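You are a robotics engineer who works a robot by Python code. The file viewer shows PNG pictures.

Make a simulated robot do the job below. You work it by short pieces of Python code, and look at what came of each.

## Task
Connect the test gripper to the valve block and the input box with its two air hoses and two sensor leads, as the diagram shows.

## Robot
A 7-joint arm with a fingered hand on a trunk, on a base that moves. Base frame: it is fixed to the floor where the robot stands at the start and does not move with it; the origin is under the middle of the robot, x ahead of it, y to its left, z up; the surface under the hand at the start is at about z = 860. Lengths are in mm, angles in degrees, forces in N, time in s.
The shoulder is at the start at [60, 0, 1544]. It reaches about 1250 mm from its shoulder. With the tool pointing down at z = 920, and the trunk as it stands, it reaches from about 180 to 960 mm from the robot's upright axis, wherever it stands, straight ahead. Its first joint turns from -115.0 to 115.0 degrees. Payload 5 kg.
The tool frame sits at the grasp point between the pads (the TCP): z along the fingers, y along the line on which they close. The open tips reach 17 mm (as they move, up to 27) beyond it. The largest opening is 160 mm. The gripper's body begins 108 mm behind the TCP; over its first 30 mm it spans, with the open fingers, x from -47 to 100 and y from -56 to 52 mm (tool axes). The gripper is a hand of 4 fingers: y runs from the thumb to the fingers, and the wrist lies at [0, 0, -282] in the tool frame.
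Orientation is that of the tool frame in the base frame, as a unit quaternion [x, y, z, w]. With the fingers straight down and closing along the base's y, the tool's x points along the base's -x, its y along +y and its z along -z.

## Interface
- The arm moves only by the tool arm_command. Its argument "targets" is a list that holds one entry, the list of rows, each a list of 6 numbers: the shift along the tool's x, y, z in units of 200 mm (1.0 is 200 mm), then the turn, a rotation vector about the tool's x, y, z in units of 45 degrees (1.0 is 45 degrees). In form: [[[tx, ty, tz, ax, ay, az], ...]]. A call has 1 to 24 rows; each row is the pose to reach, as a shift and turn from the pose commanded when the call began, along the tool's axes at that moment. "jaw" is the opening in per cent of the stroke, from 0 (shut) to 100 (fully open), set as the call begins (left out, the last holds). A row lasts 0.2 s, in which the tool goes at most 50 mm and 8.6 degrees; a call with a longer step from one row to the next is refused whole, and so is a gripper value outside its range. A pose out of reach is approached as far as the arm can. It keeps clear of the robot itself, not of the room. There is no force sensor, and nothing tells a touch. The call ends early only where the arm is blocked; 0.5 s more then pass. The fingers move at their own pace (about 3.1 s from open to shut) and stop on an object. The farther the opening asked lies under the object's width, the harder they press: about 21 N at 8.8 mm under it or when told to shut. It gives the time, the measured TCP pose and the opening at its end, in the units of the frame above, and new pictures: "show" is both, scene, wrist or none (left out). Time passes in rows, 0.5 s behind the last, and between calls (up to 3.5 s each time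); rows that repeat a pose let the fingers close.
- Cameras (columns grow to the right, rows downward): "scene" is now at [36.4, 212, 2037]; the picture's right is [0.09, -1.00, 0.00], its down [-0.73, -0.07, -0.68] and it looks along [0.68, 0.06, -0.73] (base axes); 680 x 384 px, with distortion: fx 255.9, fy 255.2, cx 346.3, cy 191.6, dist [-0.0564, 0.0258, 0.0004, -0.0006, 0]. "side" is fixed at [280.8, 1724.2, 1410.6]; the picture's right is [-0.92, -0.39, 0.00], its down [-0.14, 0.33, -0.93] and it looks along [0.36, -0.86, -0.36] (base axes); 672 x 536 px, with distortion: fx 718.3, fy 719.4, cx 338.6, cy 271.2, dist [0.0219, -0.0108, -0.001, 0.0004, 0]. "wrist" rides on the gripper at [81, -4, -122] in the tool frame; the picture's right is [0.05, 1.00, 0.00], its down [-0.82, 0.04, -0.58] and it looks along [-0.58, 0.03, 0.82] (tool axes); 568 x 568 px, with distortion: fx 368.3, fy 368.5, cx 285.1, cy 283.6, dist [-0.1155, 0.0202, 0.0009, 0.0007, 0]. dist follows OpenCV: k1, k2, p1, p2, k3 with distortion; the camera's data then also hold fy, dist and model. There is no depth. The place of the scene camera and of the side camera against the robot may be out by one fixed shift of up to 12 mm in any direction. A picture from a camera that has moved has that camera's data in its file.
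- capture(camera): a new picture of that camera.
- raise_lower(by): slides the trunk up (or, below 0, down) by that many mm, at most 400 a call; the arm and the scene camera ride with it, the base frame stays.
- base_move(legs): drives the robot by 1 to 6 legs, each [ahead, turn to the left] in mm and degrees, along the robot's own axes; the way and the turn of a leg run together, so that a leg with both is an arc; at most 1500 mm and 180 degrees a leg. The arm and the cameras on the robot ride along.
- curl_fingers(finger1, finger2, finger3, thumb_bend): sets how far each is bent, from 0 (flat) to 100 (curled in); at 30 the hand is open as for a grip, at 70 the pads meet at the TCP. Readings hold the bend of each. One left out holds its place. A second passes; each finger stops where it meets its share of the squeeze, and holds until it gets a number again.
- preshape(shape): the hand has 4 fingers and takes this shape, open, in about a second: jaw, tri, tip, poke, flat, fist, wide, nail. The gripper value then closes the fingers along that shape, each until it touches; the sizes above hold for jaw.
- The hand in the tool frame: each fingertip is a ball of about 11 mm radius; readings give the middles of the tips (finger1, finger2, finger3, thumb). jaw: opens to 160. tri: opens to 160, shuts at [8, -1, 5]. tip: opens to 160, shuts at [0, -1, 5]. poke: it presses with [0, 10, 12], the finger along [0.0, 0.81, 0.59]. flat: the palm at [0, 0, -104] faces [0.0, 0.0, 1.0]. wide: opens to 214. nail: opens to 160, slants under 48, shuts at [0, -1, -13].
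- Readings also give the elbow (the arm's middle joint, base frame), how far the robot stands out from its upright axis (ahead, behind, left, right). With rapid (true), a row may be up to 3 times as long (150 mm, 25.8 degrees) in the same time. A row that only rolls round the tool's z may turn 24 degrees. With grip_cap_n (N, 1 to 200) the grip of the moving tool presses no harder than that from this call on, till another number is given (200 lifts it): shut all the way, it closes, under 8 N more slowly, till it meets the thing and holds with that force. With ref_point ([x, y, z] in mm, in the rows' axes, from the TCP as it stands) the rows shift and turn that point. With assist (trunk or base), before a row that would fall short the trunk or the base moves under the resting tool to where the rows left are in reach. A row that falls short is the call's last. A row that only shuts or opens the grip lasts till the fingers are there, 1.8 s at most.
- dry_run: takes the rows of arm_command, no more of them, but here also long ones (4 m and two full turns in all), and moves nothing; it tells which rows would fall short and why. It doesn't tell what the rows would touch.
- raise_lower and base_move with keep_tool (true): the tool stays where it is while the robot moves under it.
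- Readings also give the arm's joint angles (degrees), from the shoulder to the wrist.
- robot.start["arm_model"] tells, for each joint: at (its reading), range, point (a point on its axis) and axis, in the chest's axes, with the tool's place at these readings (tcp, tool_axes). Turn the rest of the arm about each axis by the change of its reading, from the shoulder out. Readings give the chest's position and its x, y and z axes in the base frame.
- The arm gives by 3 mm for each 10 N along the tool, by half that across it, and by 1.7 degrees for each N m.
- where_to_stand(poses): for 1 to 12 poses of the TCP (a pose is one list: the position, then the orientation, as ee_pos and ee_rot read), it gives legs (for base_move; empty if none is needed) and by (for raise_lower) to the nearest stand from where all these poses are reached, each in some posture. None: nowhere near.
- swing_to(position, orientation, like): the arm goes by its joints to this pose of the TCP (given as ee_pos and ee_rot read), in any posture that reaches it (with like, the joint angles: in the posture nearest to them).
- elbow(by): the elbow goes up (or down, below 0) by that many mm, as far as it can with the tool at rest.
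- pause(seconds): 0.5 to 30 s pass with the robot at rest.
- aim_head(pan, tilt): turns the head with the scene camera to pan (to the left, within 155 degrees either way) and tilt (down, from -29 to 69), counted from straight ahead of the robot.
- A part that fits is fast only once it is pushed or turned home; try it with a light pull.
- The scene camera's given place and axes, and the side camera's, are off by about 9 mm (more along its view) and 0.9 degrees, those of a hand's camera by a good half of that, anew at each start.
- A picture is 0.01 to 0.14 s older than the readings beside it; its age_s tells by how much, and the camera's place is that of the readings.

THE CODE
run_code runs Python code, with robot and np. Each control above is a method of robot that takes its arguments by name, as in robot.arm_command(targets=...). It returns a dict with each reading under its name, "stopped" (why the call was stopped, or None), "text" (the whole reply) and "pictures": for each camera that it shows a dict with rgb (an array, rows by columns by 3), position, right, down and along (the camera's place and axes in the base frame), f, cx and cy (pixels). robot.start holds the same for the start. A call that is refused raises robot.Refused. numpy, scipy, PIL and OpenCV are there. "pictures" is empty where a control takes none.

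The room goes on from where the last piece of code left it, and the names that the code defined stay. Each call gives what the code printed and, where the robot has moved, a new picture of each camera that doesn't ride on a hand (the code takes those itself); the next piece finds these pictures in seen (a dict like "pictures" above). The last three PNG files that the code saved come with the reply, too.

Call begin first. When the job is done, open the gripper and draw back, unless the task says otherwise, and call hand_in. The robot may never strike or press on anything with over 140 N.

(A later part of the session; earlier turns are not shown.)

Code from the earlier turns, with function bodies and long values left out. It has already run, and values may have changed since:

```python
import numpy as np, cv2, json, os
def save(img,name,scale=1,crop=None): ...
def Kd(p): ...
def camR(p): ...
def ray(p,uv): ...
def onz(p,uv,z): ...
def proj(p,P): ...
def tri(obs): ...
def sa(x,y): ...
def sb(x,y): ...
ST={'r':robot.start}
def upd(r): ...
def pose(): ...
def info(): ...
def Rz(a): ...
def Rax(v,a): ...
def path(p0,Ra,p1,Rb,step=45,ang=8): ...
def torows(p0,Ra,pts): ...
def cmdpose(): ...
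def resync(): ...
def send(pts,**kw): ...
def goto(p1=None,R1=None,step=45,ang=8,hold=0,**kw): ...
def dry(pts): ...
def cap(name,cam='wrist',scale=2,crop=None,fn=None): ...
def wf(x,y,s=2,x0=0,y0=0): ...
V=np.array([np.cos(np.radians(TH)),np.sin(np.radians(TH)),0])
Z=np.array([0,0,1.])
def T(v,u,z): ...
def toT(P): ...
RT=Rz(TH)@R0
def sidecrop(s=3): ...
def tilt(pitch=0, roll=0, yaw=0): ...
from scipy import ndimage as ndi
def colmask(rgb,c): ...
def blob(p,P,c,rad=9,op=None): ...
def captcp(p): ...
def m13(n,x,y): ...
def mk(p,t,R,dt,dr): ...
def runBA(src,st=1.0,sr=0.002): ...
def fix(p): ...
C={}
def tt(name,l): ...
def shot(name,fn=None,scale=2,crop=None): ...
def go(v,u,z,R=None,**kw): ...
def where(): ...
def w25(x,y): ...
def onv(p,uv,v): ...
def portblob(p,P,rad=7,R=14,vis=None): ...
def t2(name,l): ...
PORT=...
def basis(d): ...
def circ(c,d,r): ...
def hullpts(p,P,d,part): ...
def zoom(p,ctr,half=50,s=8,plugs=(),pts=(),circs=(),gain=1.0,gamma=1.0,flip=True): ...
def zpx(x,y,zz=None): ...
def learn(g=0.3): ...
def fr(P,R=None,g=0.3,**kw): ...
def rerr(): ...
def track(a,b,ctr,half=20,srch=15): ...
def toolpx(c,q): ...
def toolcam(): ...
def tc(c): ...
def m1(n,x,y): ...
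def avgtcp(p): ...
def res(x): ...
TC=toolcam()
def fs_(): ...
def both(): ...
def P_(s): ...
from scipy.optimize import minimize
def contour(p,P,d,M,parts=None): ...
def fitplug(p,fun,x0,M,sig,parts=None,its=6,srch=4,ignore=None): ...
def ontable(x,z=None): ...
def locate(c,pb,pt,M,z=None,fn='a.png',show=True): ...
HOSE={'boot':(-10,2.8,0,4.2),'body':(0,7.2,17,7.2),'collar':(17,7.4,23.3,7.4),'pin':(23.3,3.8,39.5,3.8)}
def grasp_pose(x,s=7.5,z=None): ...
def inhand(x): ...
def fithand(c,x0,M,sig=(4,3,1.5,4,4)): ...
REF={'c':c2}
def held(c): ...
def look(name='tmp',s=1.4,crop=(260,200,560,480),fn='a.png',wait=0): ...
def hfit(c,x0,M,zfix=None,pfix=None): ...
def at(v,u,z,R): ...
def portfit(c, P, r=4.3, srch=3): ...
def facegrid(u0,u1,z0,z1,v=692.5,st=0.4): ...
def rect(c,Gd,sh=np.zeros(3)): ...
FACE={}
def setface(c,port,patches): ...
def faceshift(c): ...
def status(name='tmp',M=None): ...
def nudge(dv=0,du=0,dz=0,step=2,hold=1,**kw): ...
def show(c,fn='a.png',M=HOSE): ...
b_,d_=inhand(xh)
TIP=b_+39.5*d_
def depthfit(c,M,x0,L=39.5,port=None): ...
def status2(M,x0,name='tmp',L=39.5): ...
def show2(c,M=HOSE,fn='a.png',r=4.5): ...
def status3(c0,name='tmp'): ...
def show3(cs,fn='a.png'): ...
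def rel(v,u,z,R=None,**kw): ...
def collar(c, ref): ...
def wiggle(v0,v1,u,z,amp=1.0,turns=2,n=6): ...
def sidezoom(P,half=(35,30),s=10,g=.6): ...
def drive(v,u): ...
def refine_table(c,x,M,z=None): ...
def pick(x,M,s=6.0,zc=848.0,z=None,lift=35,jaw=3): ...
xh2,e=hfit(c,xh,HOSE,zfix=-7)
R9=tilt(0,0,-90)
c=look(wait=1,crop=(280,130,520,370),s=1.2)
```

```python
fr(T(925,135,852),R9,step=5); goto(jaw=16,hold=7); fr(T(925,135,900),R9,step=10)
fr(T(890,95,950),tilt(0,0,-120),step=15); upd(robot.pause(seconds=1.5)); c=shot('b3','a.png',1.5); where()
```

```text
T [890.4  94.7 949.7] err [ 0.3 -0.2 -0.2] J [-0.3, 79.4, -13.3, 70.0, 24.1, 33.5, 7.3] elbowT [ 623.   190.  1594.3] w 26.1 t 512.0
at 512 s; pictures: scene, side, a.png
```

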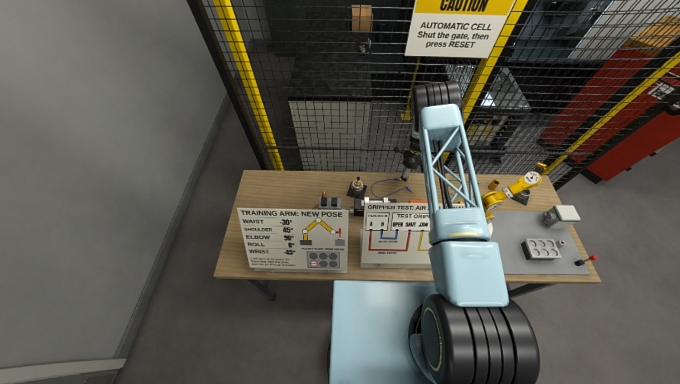

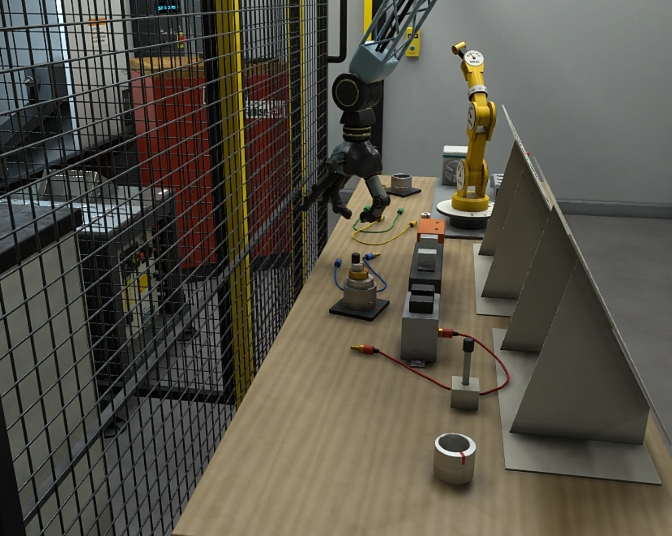

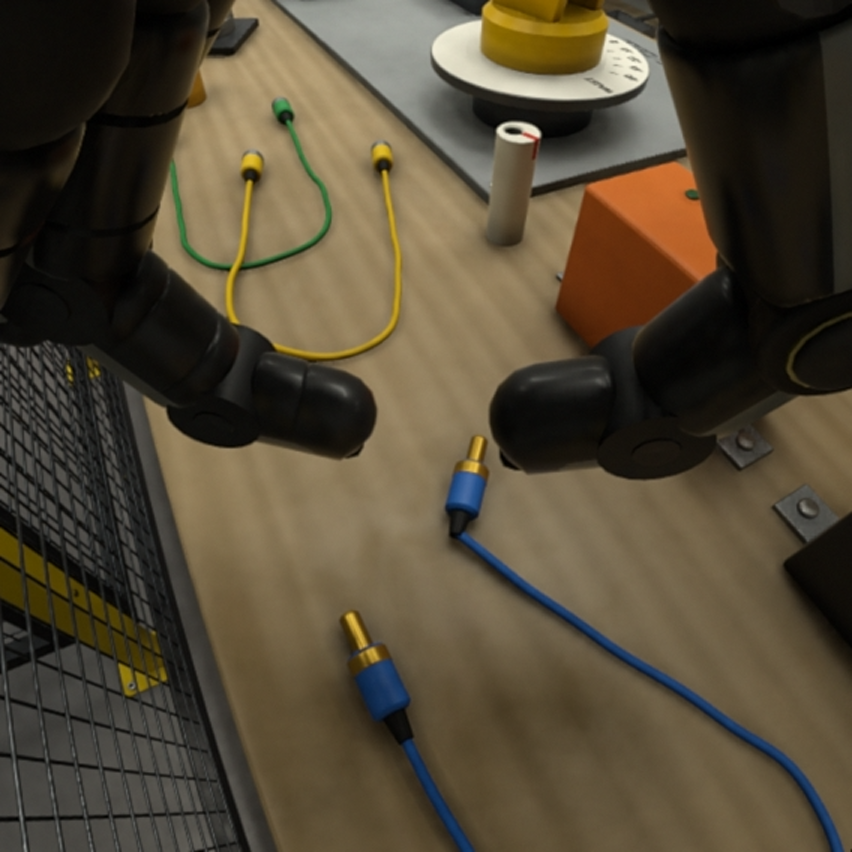

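```python
c=C['b3']; x=locate(c,wf(461,511,1.5),wf(479,440,1.5),HOSE,show=False)
G,Rg=grasp_pose(x,6); fr(G+Z*930,Rg,step=12,ang=5)
xh=pick(x,HOSE)
```

```text
plug v,u,yaw [ 865.9   78.9 -131.7] (85, -0.0, 0.25)
refit [ 866.1   79.7 -132. ] (149, 0.19, 0.26)
shift [0.9 0.9 0. ]
T [863.1  75.3 849.8] err [0.  0.3 1.8] J [1.1, 88.7, -14.1, 65.0, 29.7, 29.4, 14.3] elbowT [ 623.7  175.4 1514.6] w 26.1 t 517.6
nail 10.2 [13.0, 73.0, 10.0, 58.0] [[29.8, 111.8, -5.4], [-0.2, 15.0, -12.6], [-30.0, 114.2, -4.5], [0.1, -18.0, -13.7]]
nail 8.3 [27.0, 73.0, 18.0, 58.0] [[29.9, 93.8, 5.1], [-0.6, 13.8, -12.1], [-29.9, 103.1, 1.4], [0.1, -18.0, -13.7]]
fingers 131.1 [1.0, 73.0, 18.0, 58.0] [[30.3, 124.6, -15.3], [-0.6, 13.8, -12.1], [-29.9, 103.1, 1.4], [0.1, -18.0, -13.7]]
in hand [ 5.1 -1.4 -7.   2.  -0.1] (114, -0.0, 0.24)
at 526 s; pictures: scene, side, a.png
```

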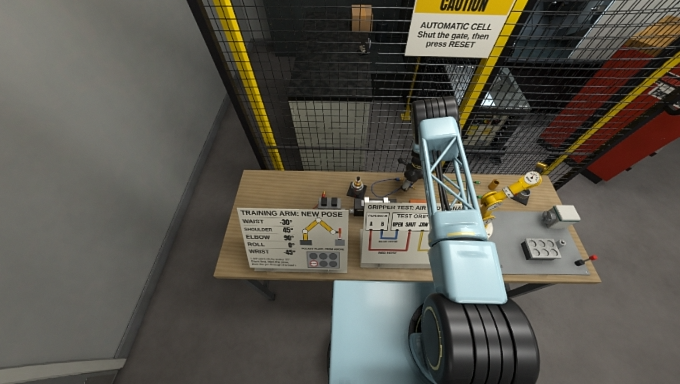

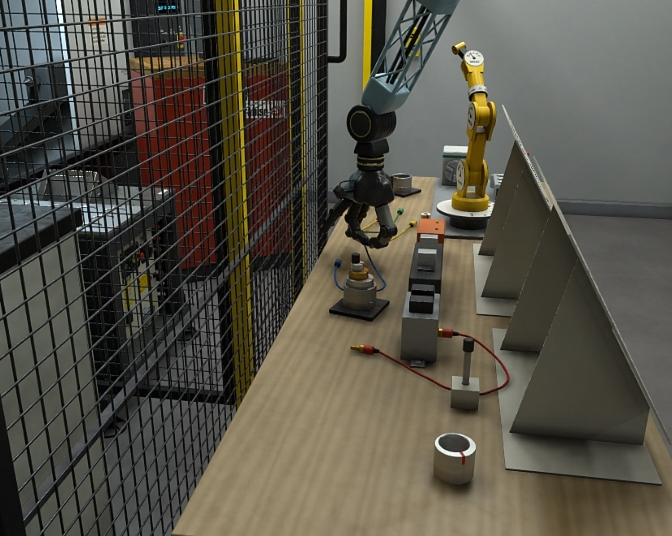

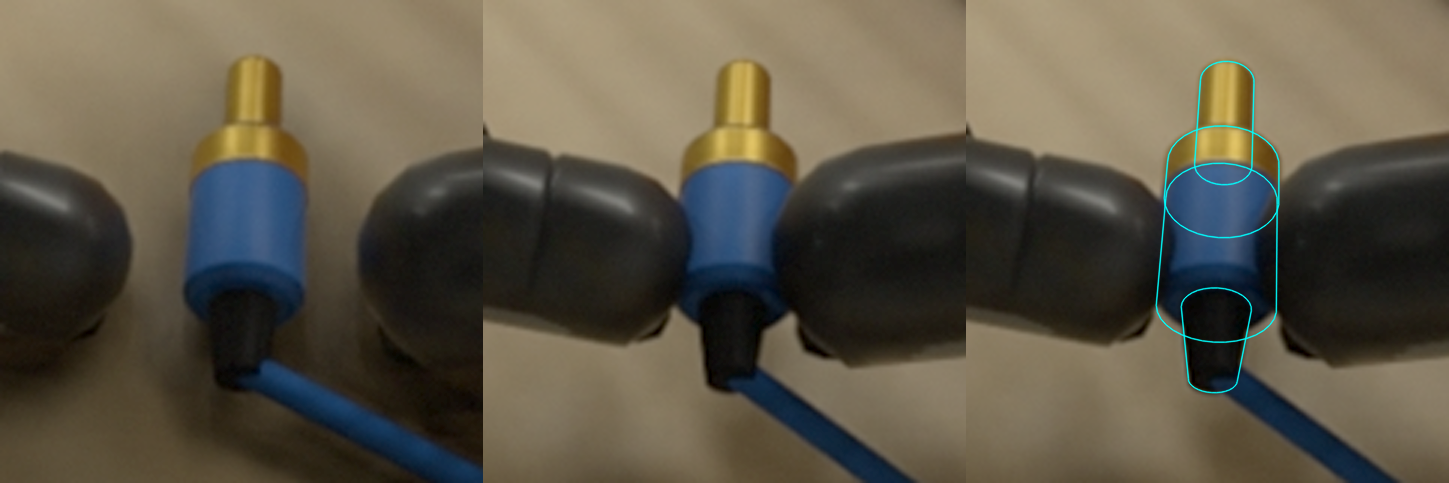

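```python
def flatten(n=4):
    for i in range(n):
        b=ST['r']['bend']
        if b[0]<=6 and b[2]<=6: break
        kw={}
        if b[0]>6: kw['finger1']=0
        if b[2]>6: kw['finger3']=0
        if i>0: upd(robot.curl_fingers(**{k:28 for k in kw}))
        upd(robot.curl_fingers(**kw)); upd(robot.pause(seconds=1)); print(ST['r']['bend'])
flatten()
fr(T(860,90,980),tilt(0,0,-110),step=10,ang=4)
fr(T(830,125,1060),tilt(0,0,-40),step=8,ang=4)
fr(T(780,130,1060),RT,step=8,ang=4)
fr(T(695,135,1000),RT,step=8,ang=4)
c=look(wait=1,crop=(300,130,540,370),s=1.2)
```

```text
[0.0, 73.0, 18.0, 58.0]
[0.0, 73.0, 18.0, 58.0]
[0.0, 73.0, 18.0, 58.0]
[0.0, 73.0, 18.0, 58.0]
held [-0.64, -0.38, 0.96]
T [696.8 134.  999.8] err [ 1.3 -0.7 -0.1] J [9.7, 63.5, 4.1, 108.2, -23.4, 9.1, -74.8] elbowT [ 583.2  119.6 1731.2] w 132.1 t 550.2
at 550 s; pictures: scene, side, a.png
```

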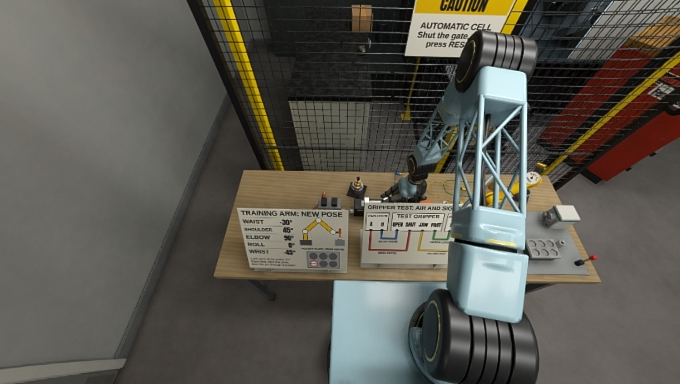

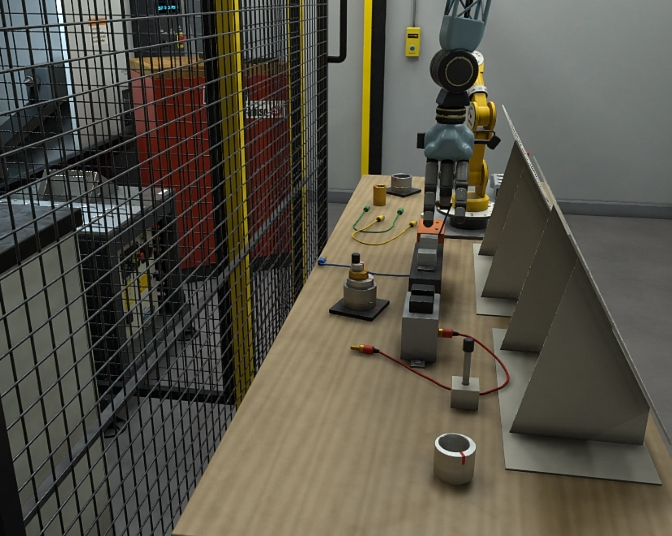

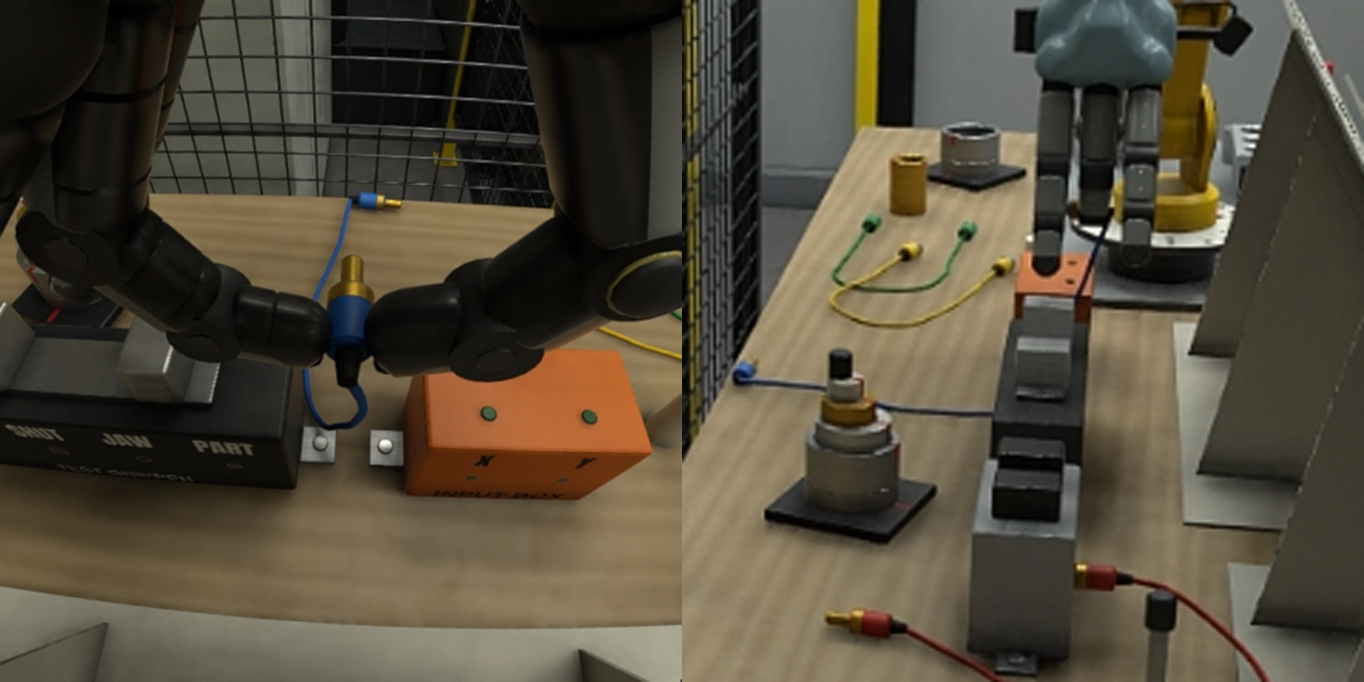

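```python
fr(T(665,150,965),tilt(12),step=7,ang=2)
fr(T(652,235,955),tilt(18),step=7,ang=2)
goto(jaw=3,grip_cap_n=200,hold=8); fs_()
flatten(2); fs_()
c=look(wait=1,crop=(300,130,540,370),s=1.2)
```

```text
nail 6.9 [26.0, 73.0, 25.0, 59.0] [[29.8, 95.0, 4.9], [-0.2, 13.5, -11.4], [-29.7, 96.3, 3.2], [0.1, -18.0, -13.7]]
[2.0, 73.0, 3.0, 59.0]
fingers 130.3 [2.0, 73.0, 3.0, 59.0] [[29.9, 125.0, -14.7], [-0.2, 13.5, -11.4], [-30.6, 124.5, -14.1], [0.1, -18.0, -13.7]]
held [0.59, -8.0, 0.84]
T [651.4 235.5 954.2] err [-0.4  0.3 -0.6] J [4.3, 71.7, 9.6, 97.8, -18.3, 30.3, -72.6] elbowT [ 609.6  169.5 1660.7] w 130.3 t 560.5
at 561 s; pictures: scene, side, a.png
```

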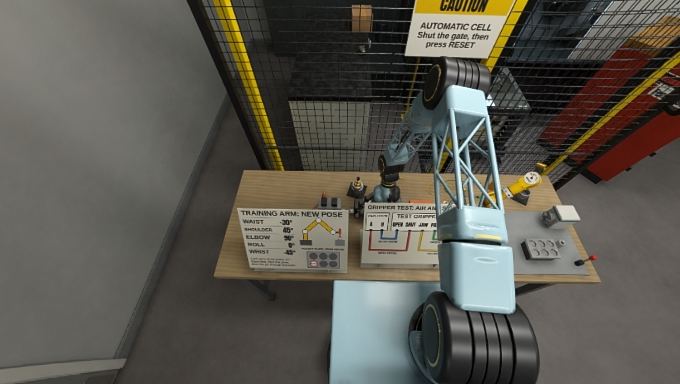

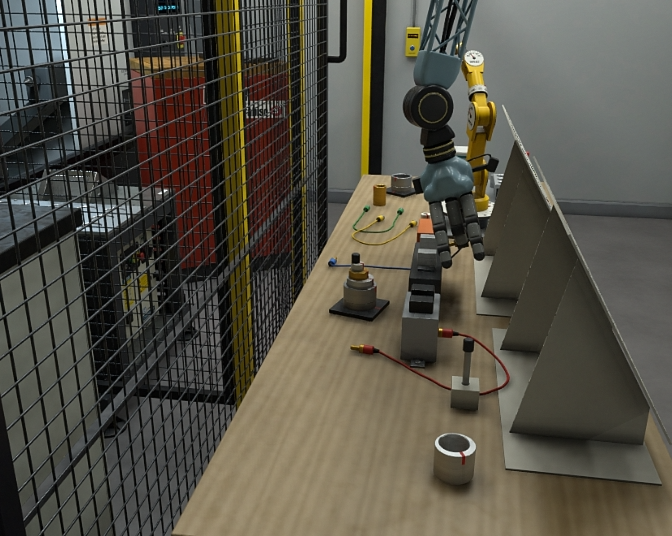

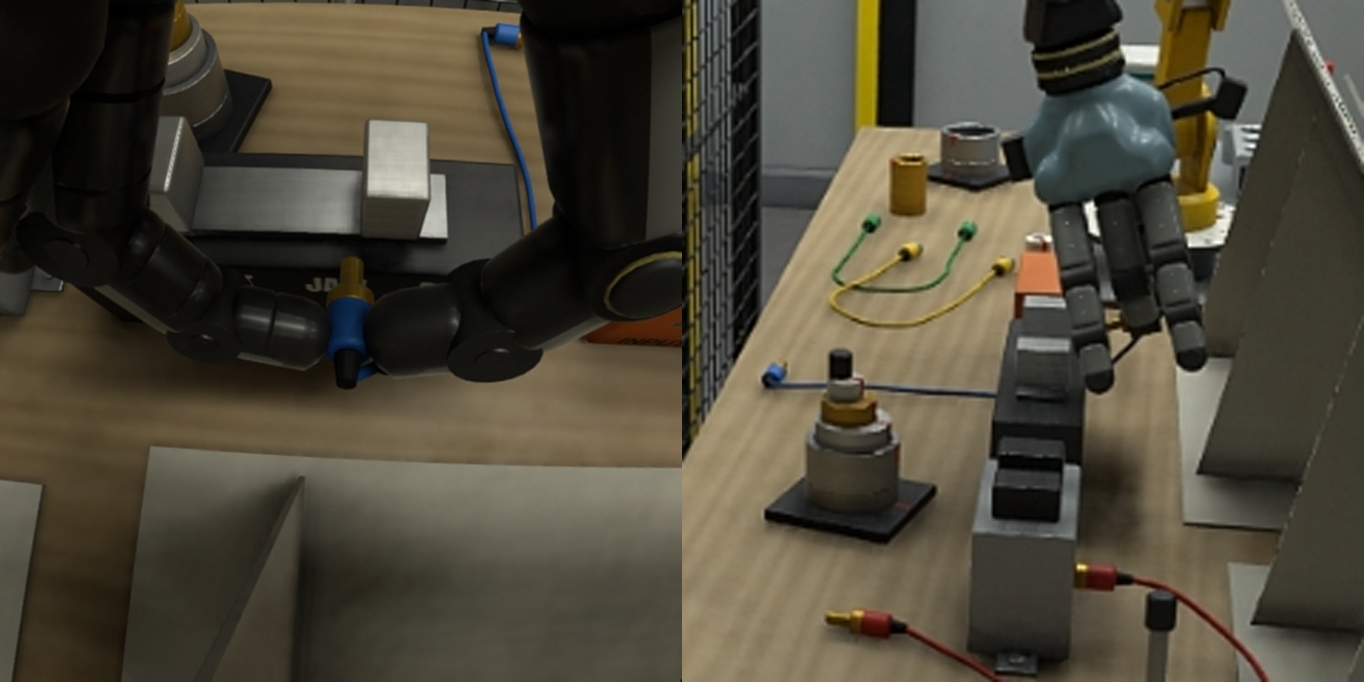

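```python
fr(T(652,341,955),tilt(18),step=7)
RI=tilt(0,30,0)
fr(T(660,341,950),tilt(6,30),step=7,ang=3)
c=look(wait=1,crop=(330,90,600,370),s=1.2)
xh,e=hfit(c,xh,HOSE,zfix=-6.5); print(xh,e)
ct=proj(TC,[-5,0,-7])[0]; q=tc(c)
save(np.hstack([zoom(REF['c'],ct,70,3,gamma=.7),zoom(c,ct,70,3,gamma=.6),zoom(q,ct,70,3,plugs=[(*inhand(xh),HOSE)],gamma=.6)]),'b.png')
```

```text
held [0.65, -2.23, 0.96]
T [658.5 342.9 951.3] err [-1.5  1.8  0.7] J [27.8, 81.0, 31.8, 103.3, -19.3, 14.1, -86.7] elbowT [ 575.7  -12.4 1588.7] w 130.3 t 568.0
[ 5.5 -1.2 -6.5  1.9 -0.2] (118, -0.01, 0.25)
at 568 s; pictures: scene, side, a.png, b.png
```

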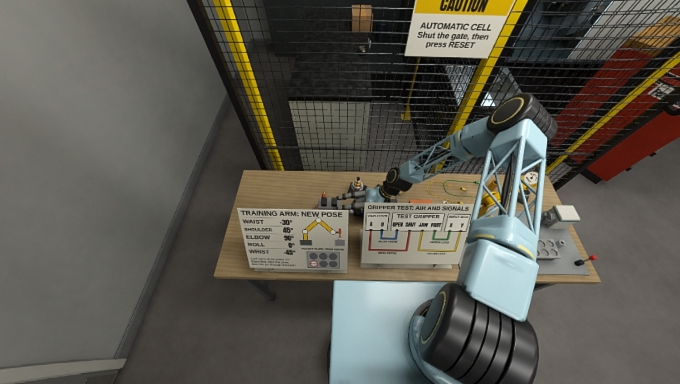

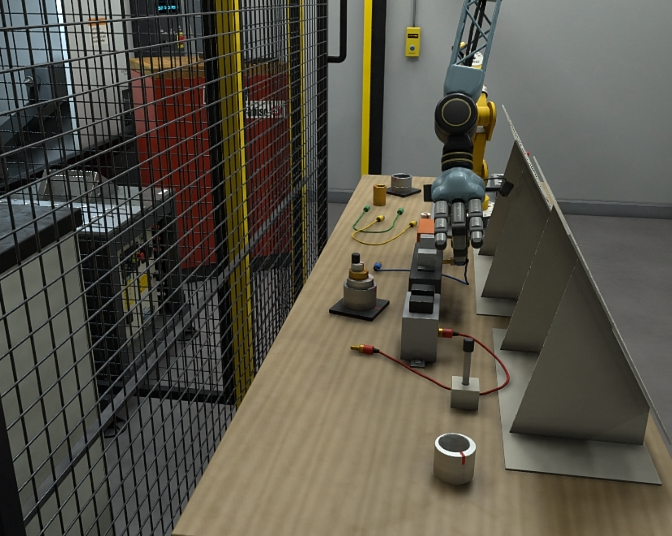

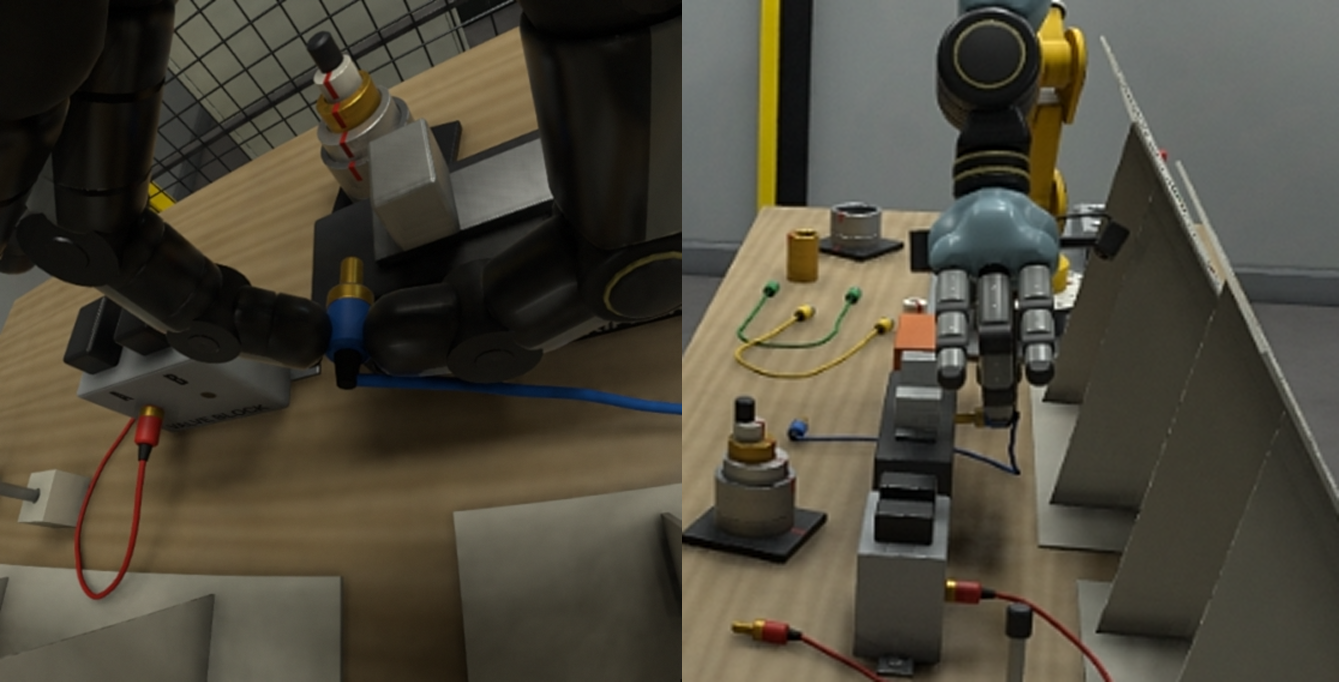

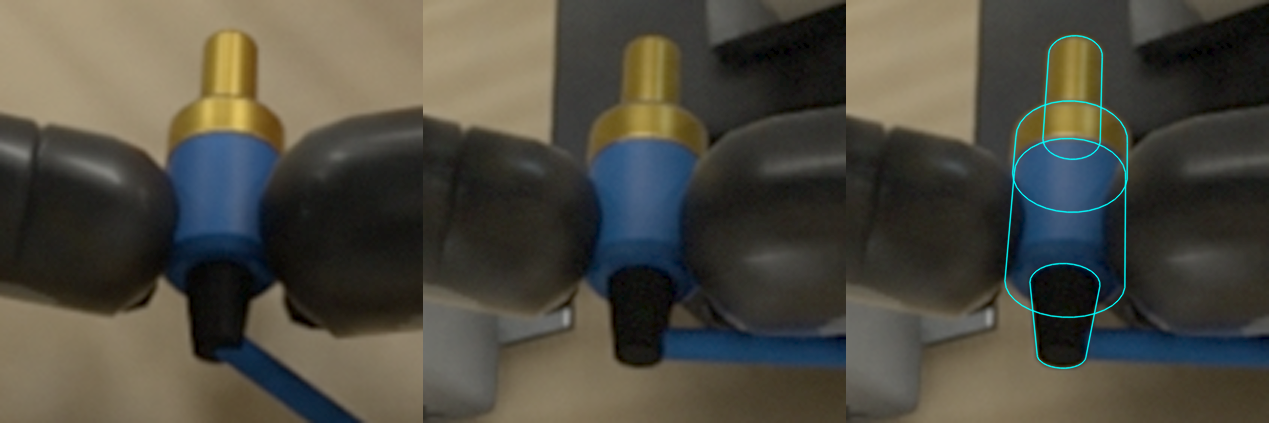

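```python
def sethand(c,M,L,z=-6.3,p=2):
    global xh,b_,d_,TIP
    xh,e=hfit(c,xh,M,zfix=z,pfix=p); b_,d_=inhand(xh); TIP=b_+L*d_; print('in hand',xh,e,'tip',TIP)
sethand(c,HOSE,39.5)
fr(at(683,341,920,tilt(2,30)),tilt(2,30),step=6,ang=2)
fr(at(681,341,891,RI),RI,step=4,ang=1)
c=look('O0',wait=.5,crop=(380,70,600,320),s=1.4)
```

```text
in hand [ 5.3 -1.2 -6.3  2.  -0.2] (121, -0.01, 0.26) tip [-34.1  -1.1  -4.9]
held [0.84, -3.38, 0.93]
T [648.  344.2 887.8] err [ 0.9 -0.2  0.3] J [27.2, 86.9, 29.1, 102.7, -23.1, 3.4, -89.1] elbowT [ 579.1  -12.7 1534.4] w 130.3 t 572.5
at 572 s; pictures: scene, side, a.png
```

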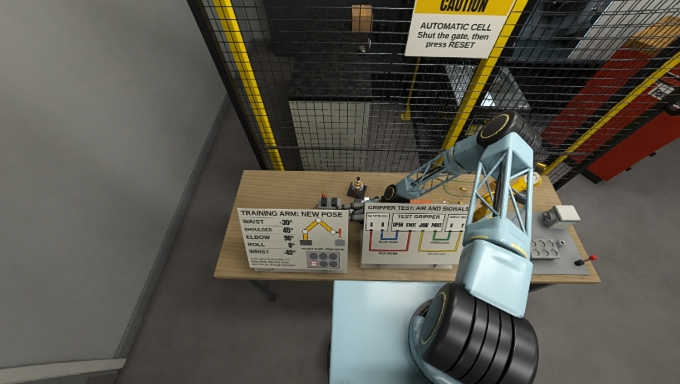

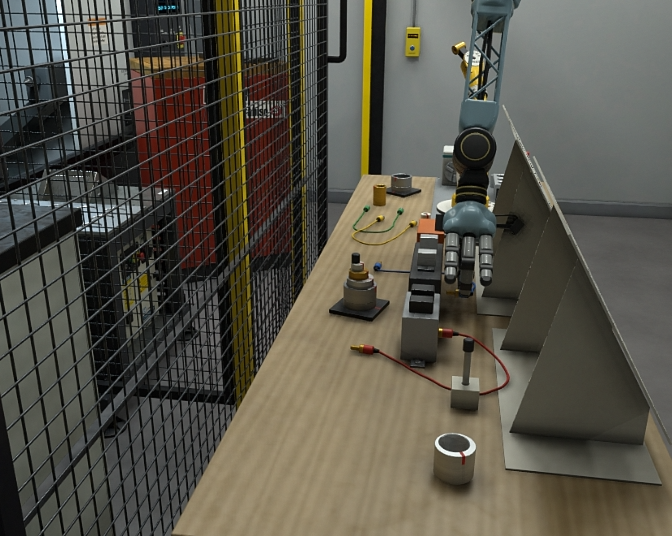

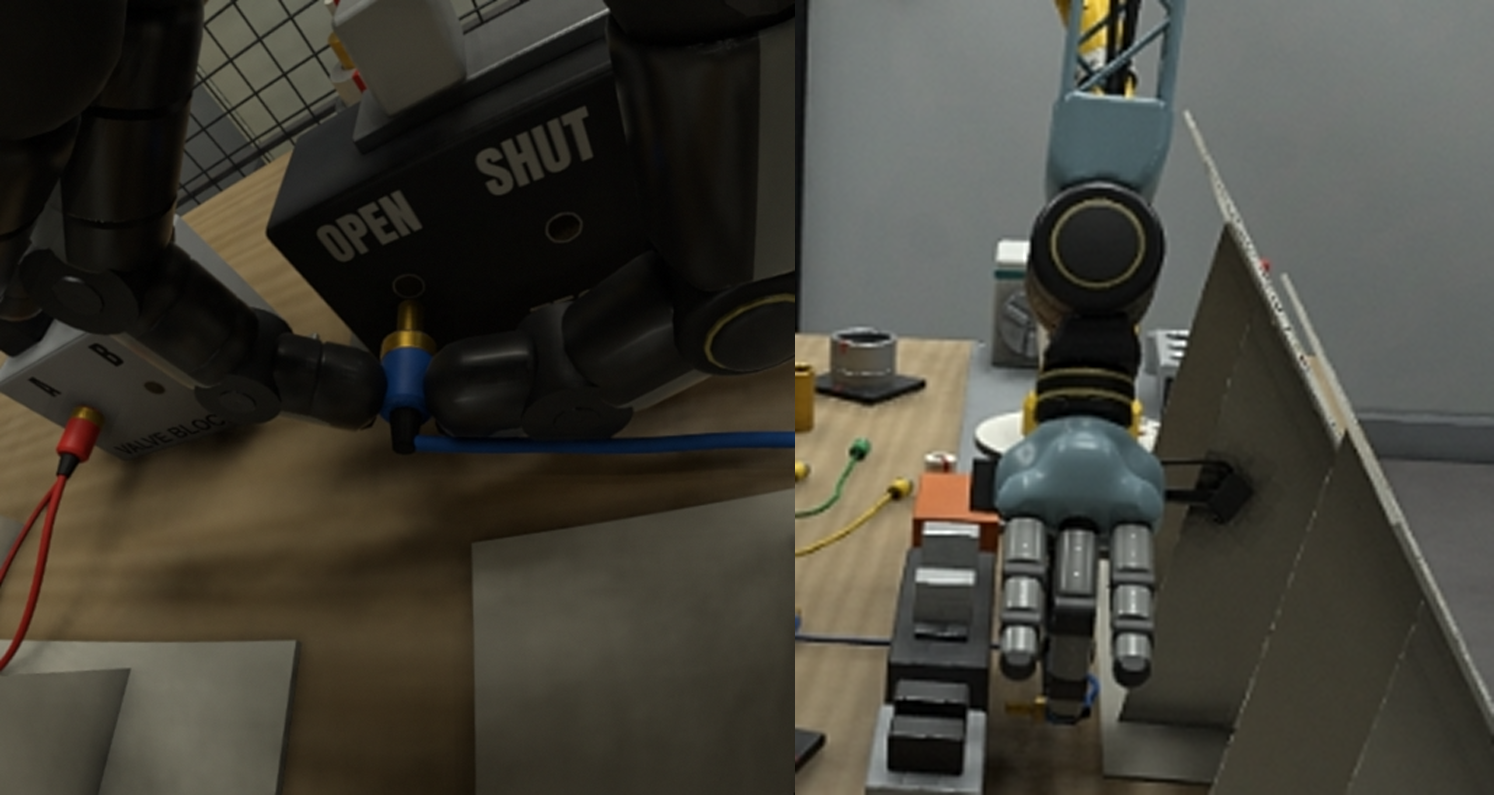

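```python
def ringfit(c,P,r=4.9,dr=1.1):
    g=cv2.GaussianBlur(c['rgb'].astype('f4').mean(2),(0,0),0.6); v0=P@V
    def val(x,rr): q=proj(c,circ(T(v0,x[0],x[1]),V,rr)); return ndi.map_coordinates(g,[q[:,1],q[:,0]],order=1)
    def f(x,rr=r): s=val(x,rr)-0.5*(val(x,rr+dr)+val(x,rr-dr)); return -np.mean(np.tanh(s/6))
    t0=toT(P)[1:]; x0=min([t0+[a,b] for a in np.arange(-3,3.1,.5) for b in np.arange(-4,4.1,.5)],key=f)
    s=minimize(lambda x:f(x[:2],x[2]),[*x0,r],method='Nelder-Mead',options={'initial_simplex':np.r_[[[*x0,r]],np.array([*x0,r])+np.eye(3)*.3]})
    return T(v0,*s.x[:2]),round(s.x[2],2),round(s.fun,2)
def twoports(c,k1,k2,f1,f2):
    p1,r1,e1=f1(c,PORT[k1]); p2,r2,e2=f2(c,PORT[k2]); dist=np.linalg.norm(p1-p2); true=np.linalg.norm(PORT[k1]-PORT[k2]); true=round(true/25)*25
    o=c['position']; p1s=o+(p1-o)*true/dist
    print(k1,toT(p1),r1,e1,k2,toT(p2),r2,e2,'dist %.2f'%dist,'scaled',toT(p1s)); return p1,p1s
c=C['O0']; sethand(c,HOSE,39.5); REF['c']=c
p1,p1s=twoports(c,'OPEN','SHUT',ringfit,ringfit)
setface(c,(p1+p1s)/2,[(322,360,901,921),(274,308,901,921)])
def approach(M):
    c=status(); nudge(-c['e'][0]-5,-c['e'][1],-c['e'][2]); c=status()
    nudge(-c['e'][0]-1.5,-c['e'][1]*.8,-c['e'][2]*.8); c=status(); show(c,M=M); return c
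c=approach(HOSE)
```

```text
in hand [ 5.3 -1.1 -6.3  2.   0.2] (96, 0.0, 0.49) tip [-34.1  -1.2  -4.9]
OPEN [692.5 341.2 891.4] 4.77 -0.83 SHUT [692.5 291.2 891.4] 4.81 -0.99 dist 49.98 scaled [692.6 341.2 891.3]
cmd tip [-11.3  -0.3  -0.2] | seen tip-port [-11.02, -1.44, 0.22] 0.03 | held [-0.0, -0.02, 1.0] boot [0.01, 0.06, 1.0] [0.05, -0.21, -0.04]
cmd tip [-5.2  1.1 -0.4] | seen tip-port [-5.83, -0.32, -0.34] 0.06 | held [0.01, 0.08, 0.99] boot [0.08, 0.45, 0.98] [0.05, -0.21, -0.04]
cmd tip [-0.9  1.4 -0.1] | seen tip-port [-1.09, 0.99, 0.14] 0.08 | held [-0.09, 0.22, 0.99] boot [-0.16, 1.3, 0.96] [0.05, -0.21, -0.04]
at 574 s; pictures: scene, side, a.png
```

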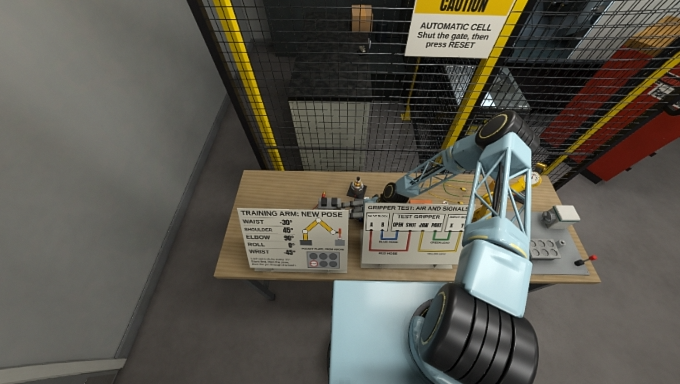

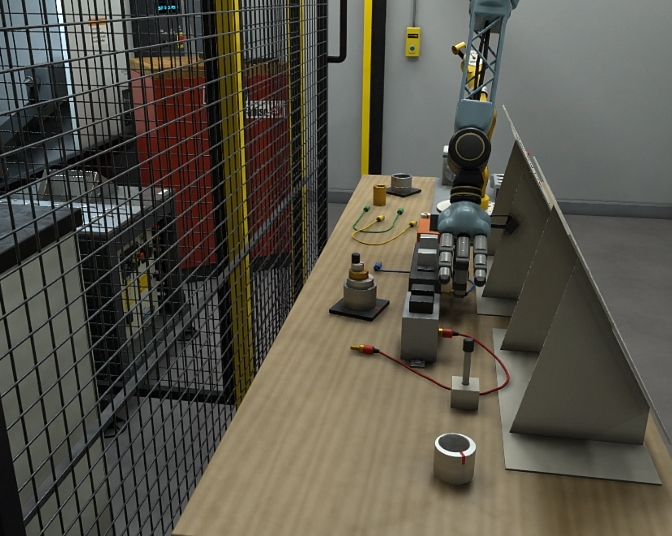

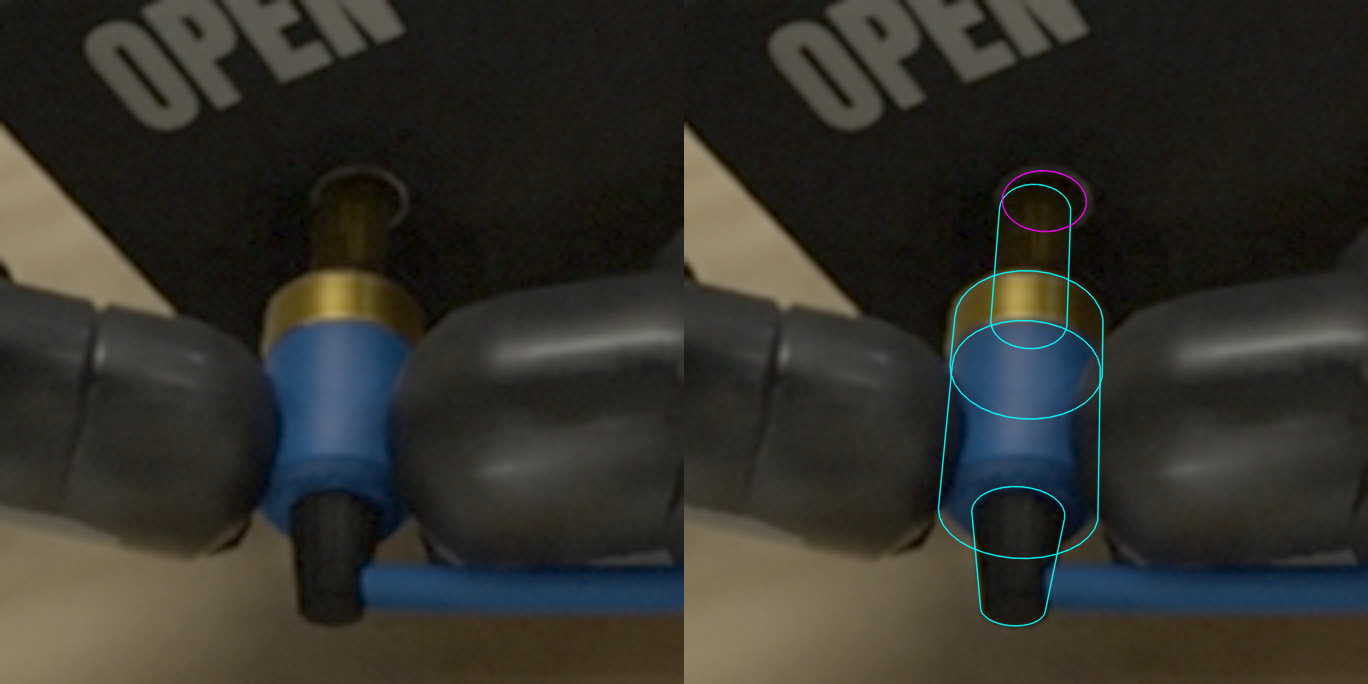

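```python
def centre(c,tol=0.35,n=6):
    for i in range(n):
        e=c['e']
        if np.hypot(e[1],e[2])<tol: break
        nudge(0,-e[1]*.8,-e[2]*.8); c=status()
    return c
def slipof(c): return track(REF['c']['rgb'],c['rgb'],proj(TC,[xh[0]+1,xh[1],xh[2]-4])[0],11,14)
def enter(c,depth=8.0,step=1.4,n=10,maxlag=3.0):
    for i in range(n):
        e=c['e']; k=0.5 if e[0]<1 else 0.3
        nudge(step,-e[1]*k,-e[2]*k); c=status(); s=slipof(c)
        lag=toT(cmdpose()[0]+cmdpose()[1]@TIP-FACE['port'])[0]-c['e'][0]
        if c['e'][0]>depth or abs(s[1])>2.5 or abs(s[0])>2.5 or lag>maxlag: break
    print('slip',s,'lag',round(lag,1)); return c
c=centre(c); c=enter(c); show(c)
```

```text
cmd tip [-0.9  0.6 -0.2] | seen tip-port [-0.49, 0.42, -0.14] 0.07 | held [-0.1, 0.22, 0.99] boot [0.89, 2.25, 0.89] [0.05, -0.21, -0.04]
cmd tip [-0.9  0.2 -0.1] | seen tip-port [-0.6, -0.71, 0.21] 0.07 | held [-0.05, 0.19, 0.99] boot [0.24, 0.13, 0.98] [0.05, -0.21, -0.04]
cmd tip [-0.9  0.8 -0.3] | seen tip-port [-0.56, -0.56, 0.14] 0.07 | held [0.04, 0.16, 0.99] boot [0.31, 0.12, 0.96] [0.05, -0.21, -0.04]
cmd tip [-0.9  1.3 -0.4] | seen tip-port [-0.93, -0.11, 0.12] 0.07 | held [-0.07, 0.21, 0.99] boot [0.2, -1.23, 0.83] [0.05, -0.21, -0.04]
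cmd tip [ 0.5  1.3 -0.5] | seen tip-port [-0.06, 0.51, -0.26] 0.08 | held [-0.04, 0.18, 0.99] boot [0.25, 1.0, 0.97] [0.05, -0.21, -0.04]
cmd tip [ 1.9  1.1 -0.3] | seen tip-port [0.89, 0.28, 0.62] 0.07 | held [-0.02, 0.21, 0.99] boot [0.28, 1.18, 0.97] [0.05, -0.21, -0.04]
cmd tip [ 3.3  0.9 -0.6] | seen tip-port [2.66, 0.29, 0.31] 0.08 | held [-0.17, -0.11, 0.99] boot [0.45, 0.09, 0.96] [0.05, -0.21, -0.04]
cmd tip [ 4.7  0.8 -0.7] | seen tip-port [3.27, 0.24, 0.18] 0.09 | held [-0.16, -0.41, 0.99] boot [0.45, -0.03, 0.96] [0.05, -0.21, -0.04]
cmd tip [ 6.1  0.8 -0.8] | seen tip-port [4.42, 0.34, 0.1] 0.1 | held [-0.12, -0.99, 0.99] boot [0.46, -0.48, 0.96] [0.05, -0.21, -0.04]
cmd tip [ 7.5  0.6 -0.8] | seen tip-port [5.46, -0.13, 0.01] 0.1 | held [-0.27, -2.14, 0.97] boot [-0.1, -2.17, 0.95] [0.05, -0.21, -0.04]
cmd tip [ 8.9  0.7 -0.8] | seen tip-port [6.78, 0.38, 0.03] 0.16 | held [-1.85, -8.0, 0.81] boot [-0.42, -9.92, 0.91] [0.05, -0.21, -0.04]
slip [-1.23, -10.71, 0.98] lag 2.1
at 580 s; pictures: scene, side, a.png
```

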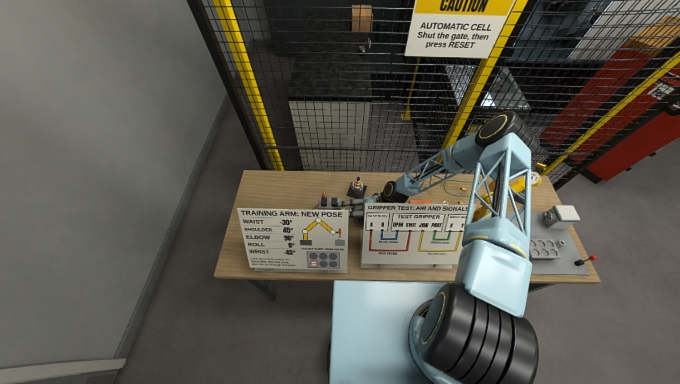

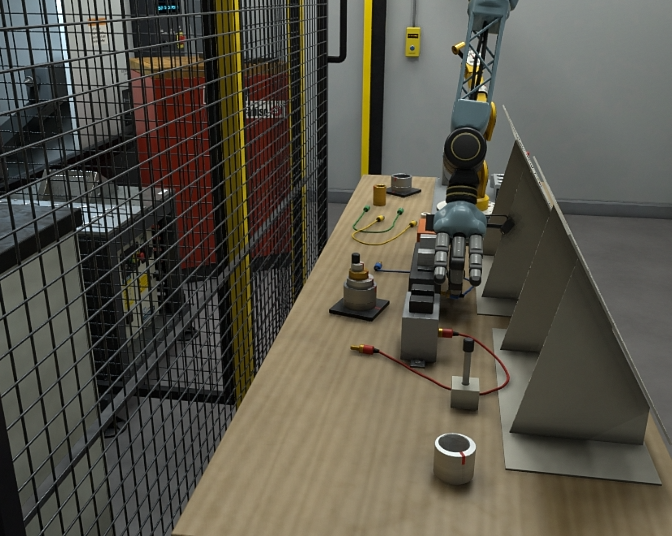

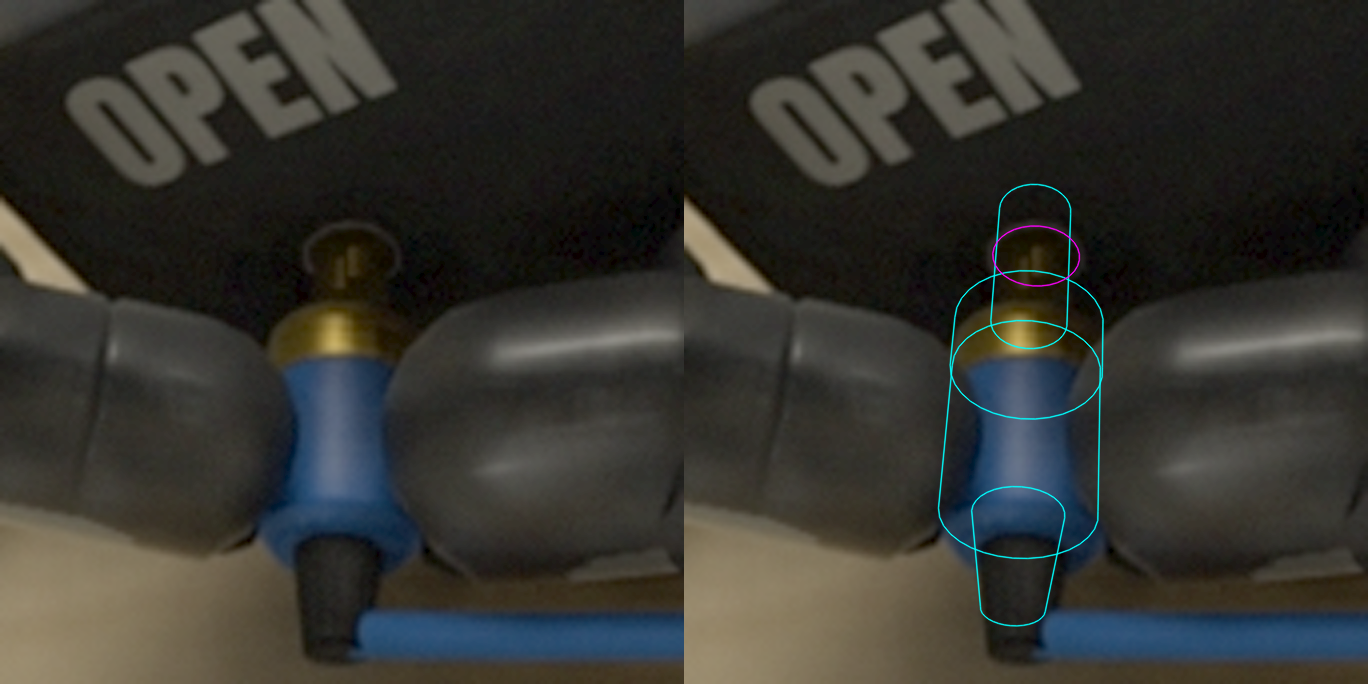

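```python
def hue(c,kind):
    im=c['rgb'].astype('f4')+6; R_,G_,B_=im[...,0],im[...,1],im[...,2]; S_=im.sum(2)
    h={'red':(R_-G_+0.5*(B_-G_)),'blue':(B_-R_),'yellow':(R_+G_)/2-B_,'green':G_-(R_+B_)/2}[kind]/S_
    return cv2.GaussianBlur(h,(0,0),.6)
def colpos(c,kind,r=7.2,lo=-24,hi=-2):
    # place (along v, from the face) of the edge between collar and coloured body, for a level plug on the port's axis
    R_=c['R']; up=-R_[:,2]-V*(-R_[:,2]@V); up/=np.linalg.norm(up); sd=np.cross(up,V); sv=np.arange(lo,hi,.1)
    ss,aa=np.meshgrid(sv,np.radians(np.arange(-30,31,5)))
    P=c['port']+V*ss[...,None]+r*(np.cos(aa)[...,None]*up+np.sin(aa)[...,None]*sd); uv=proj(c,P.reshape(-1,3))
    pr=ndi.map_coordinates(hue(c,kind),[uv[:,1],uv[:,0]],order=1).reshape(ss.shape).mean(0); g=-ndi.gaussian_filter1d(pr,4,order=1)
    return round(float(sv[g.argmax()]),1)
print('A home',colpos(C['A4'],'red'),'A before',colpos(C['A2'],'red'))
HOME=colpos(C['A4'],'red')
def st4(kind,name='tmp',home=None,**kw):
    c=shot(name); sh,q=faceshift(c); c['port']=FACE['port']+sh
    c['seen']=toT(c['t']-c['port']); cm=toT(cmdpose()[0]-FACE['port']); c['lag']=cm[0]-c['seen'][0]; c['gap']=round((HOME if home is None else home)-colpos(c,kind,**kw),1)
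    print('cmd',cm,'seen',c['seen'],q,'lag %.1f'%c['lag'],'GAP',c['gap'],'tips',ST['r']['fingertips'][1][1],ST['r']['fingertips'][3][1],'spare',ST['r']['bend'][::2]); return c
def cmdrel(): return toT(cmdpose()[0]-FACE['port'])
c=st4('blue')
up=toT(-RI[:,2]); nudge(-0.5,1.3*up[1],1.3*up[2]); c=st4('blue'); ca=c
for i in range(3):
    v,u,z=cmdrel(); wiggle(v,v+1.3,u,z,amp=0.9); c=st4('blue')
    if c['gap']<8.5: break
save(np.hstack([zoom(q,proj(q,q['port']-V*17)[0],75,4,gamma=.5)[:600] for q in(ca,c)]+[sidezoom(FACE['port']-V*20,half=(28,30))]),'a.png')
```

```text
A home -6.6 A before -11.3
cmd [-25.2   4.2  -4.5] seen [-27.3   4.   -3.7] 0.16 lag 2.1 GAP 12.7 tips 13.2 -16.8 spare [1.0, 3.0]
cmd [-25.7   3.6  -3.4] seen [-27.2   3.6  -3.2] 0.12 lag 1.4 GAP 12.2 tips 13.2 -16.8 spare [1.0, 3.0]
cmd [-24.4   3.6  -3.4] seen [-26.1   3.4  -3.3] 0.12 lag 1.7 GAP 11.8 tips 13.2 -16.8 spare [1.0, 3.0]
cmd [-23.1   3.6  -3.4] seen [-24.3   3.   -2.7] 0.13 lag 1.2 GAP 9.8 tips 12.9 -16.8 spare [1.0, 3.0]
cmd [-21.8   3.6  -3.4] seen [-22.8   2.9  -2.7] 0.15 lag 1.0 GAP 8.8 tips 12.9 -16.8 spare [1.0, 3.0]
at 590 s; pictures: scene, side, a.png
```

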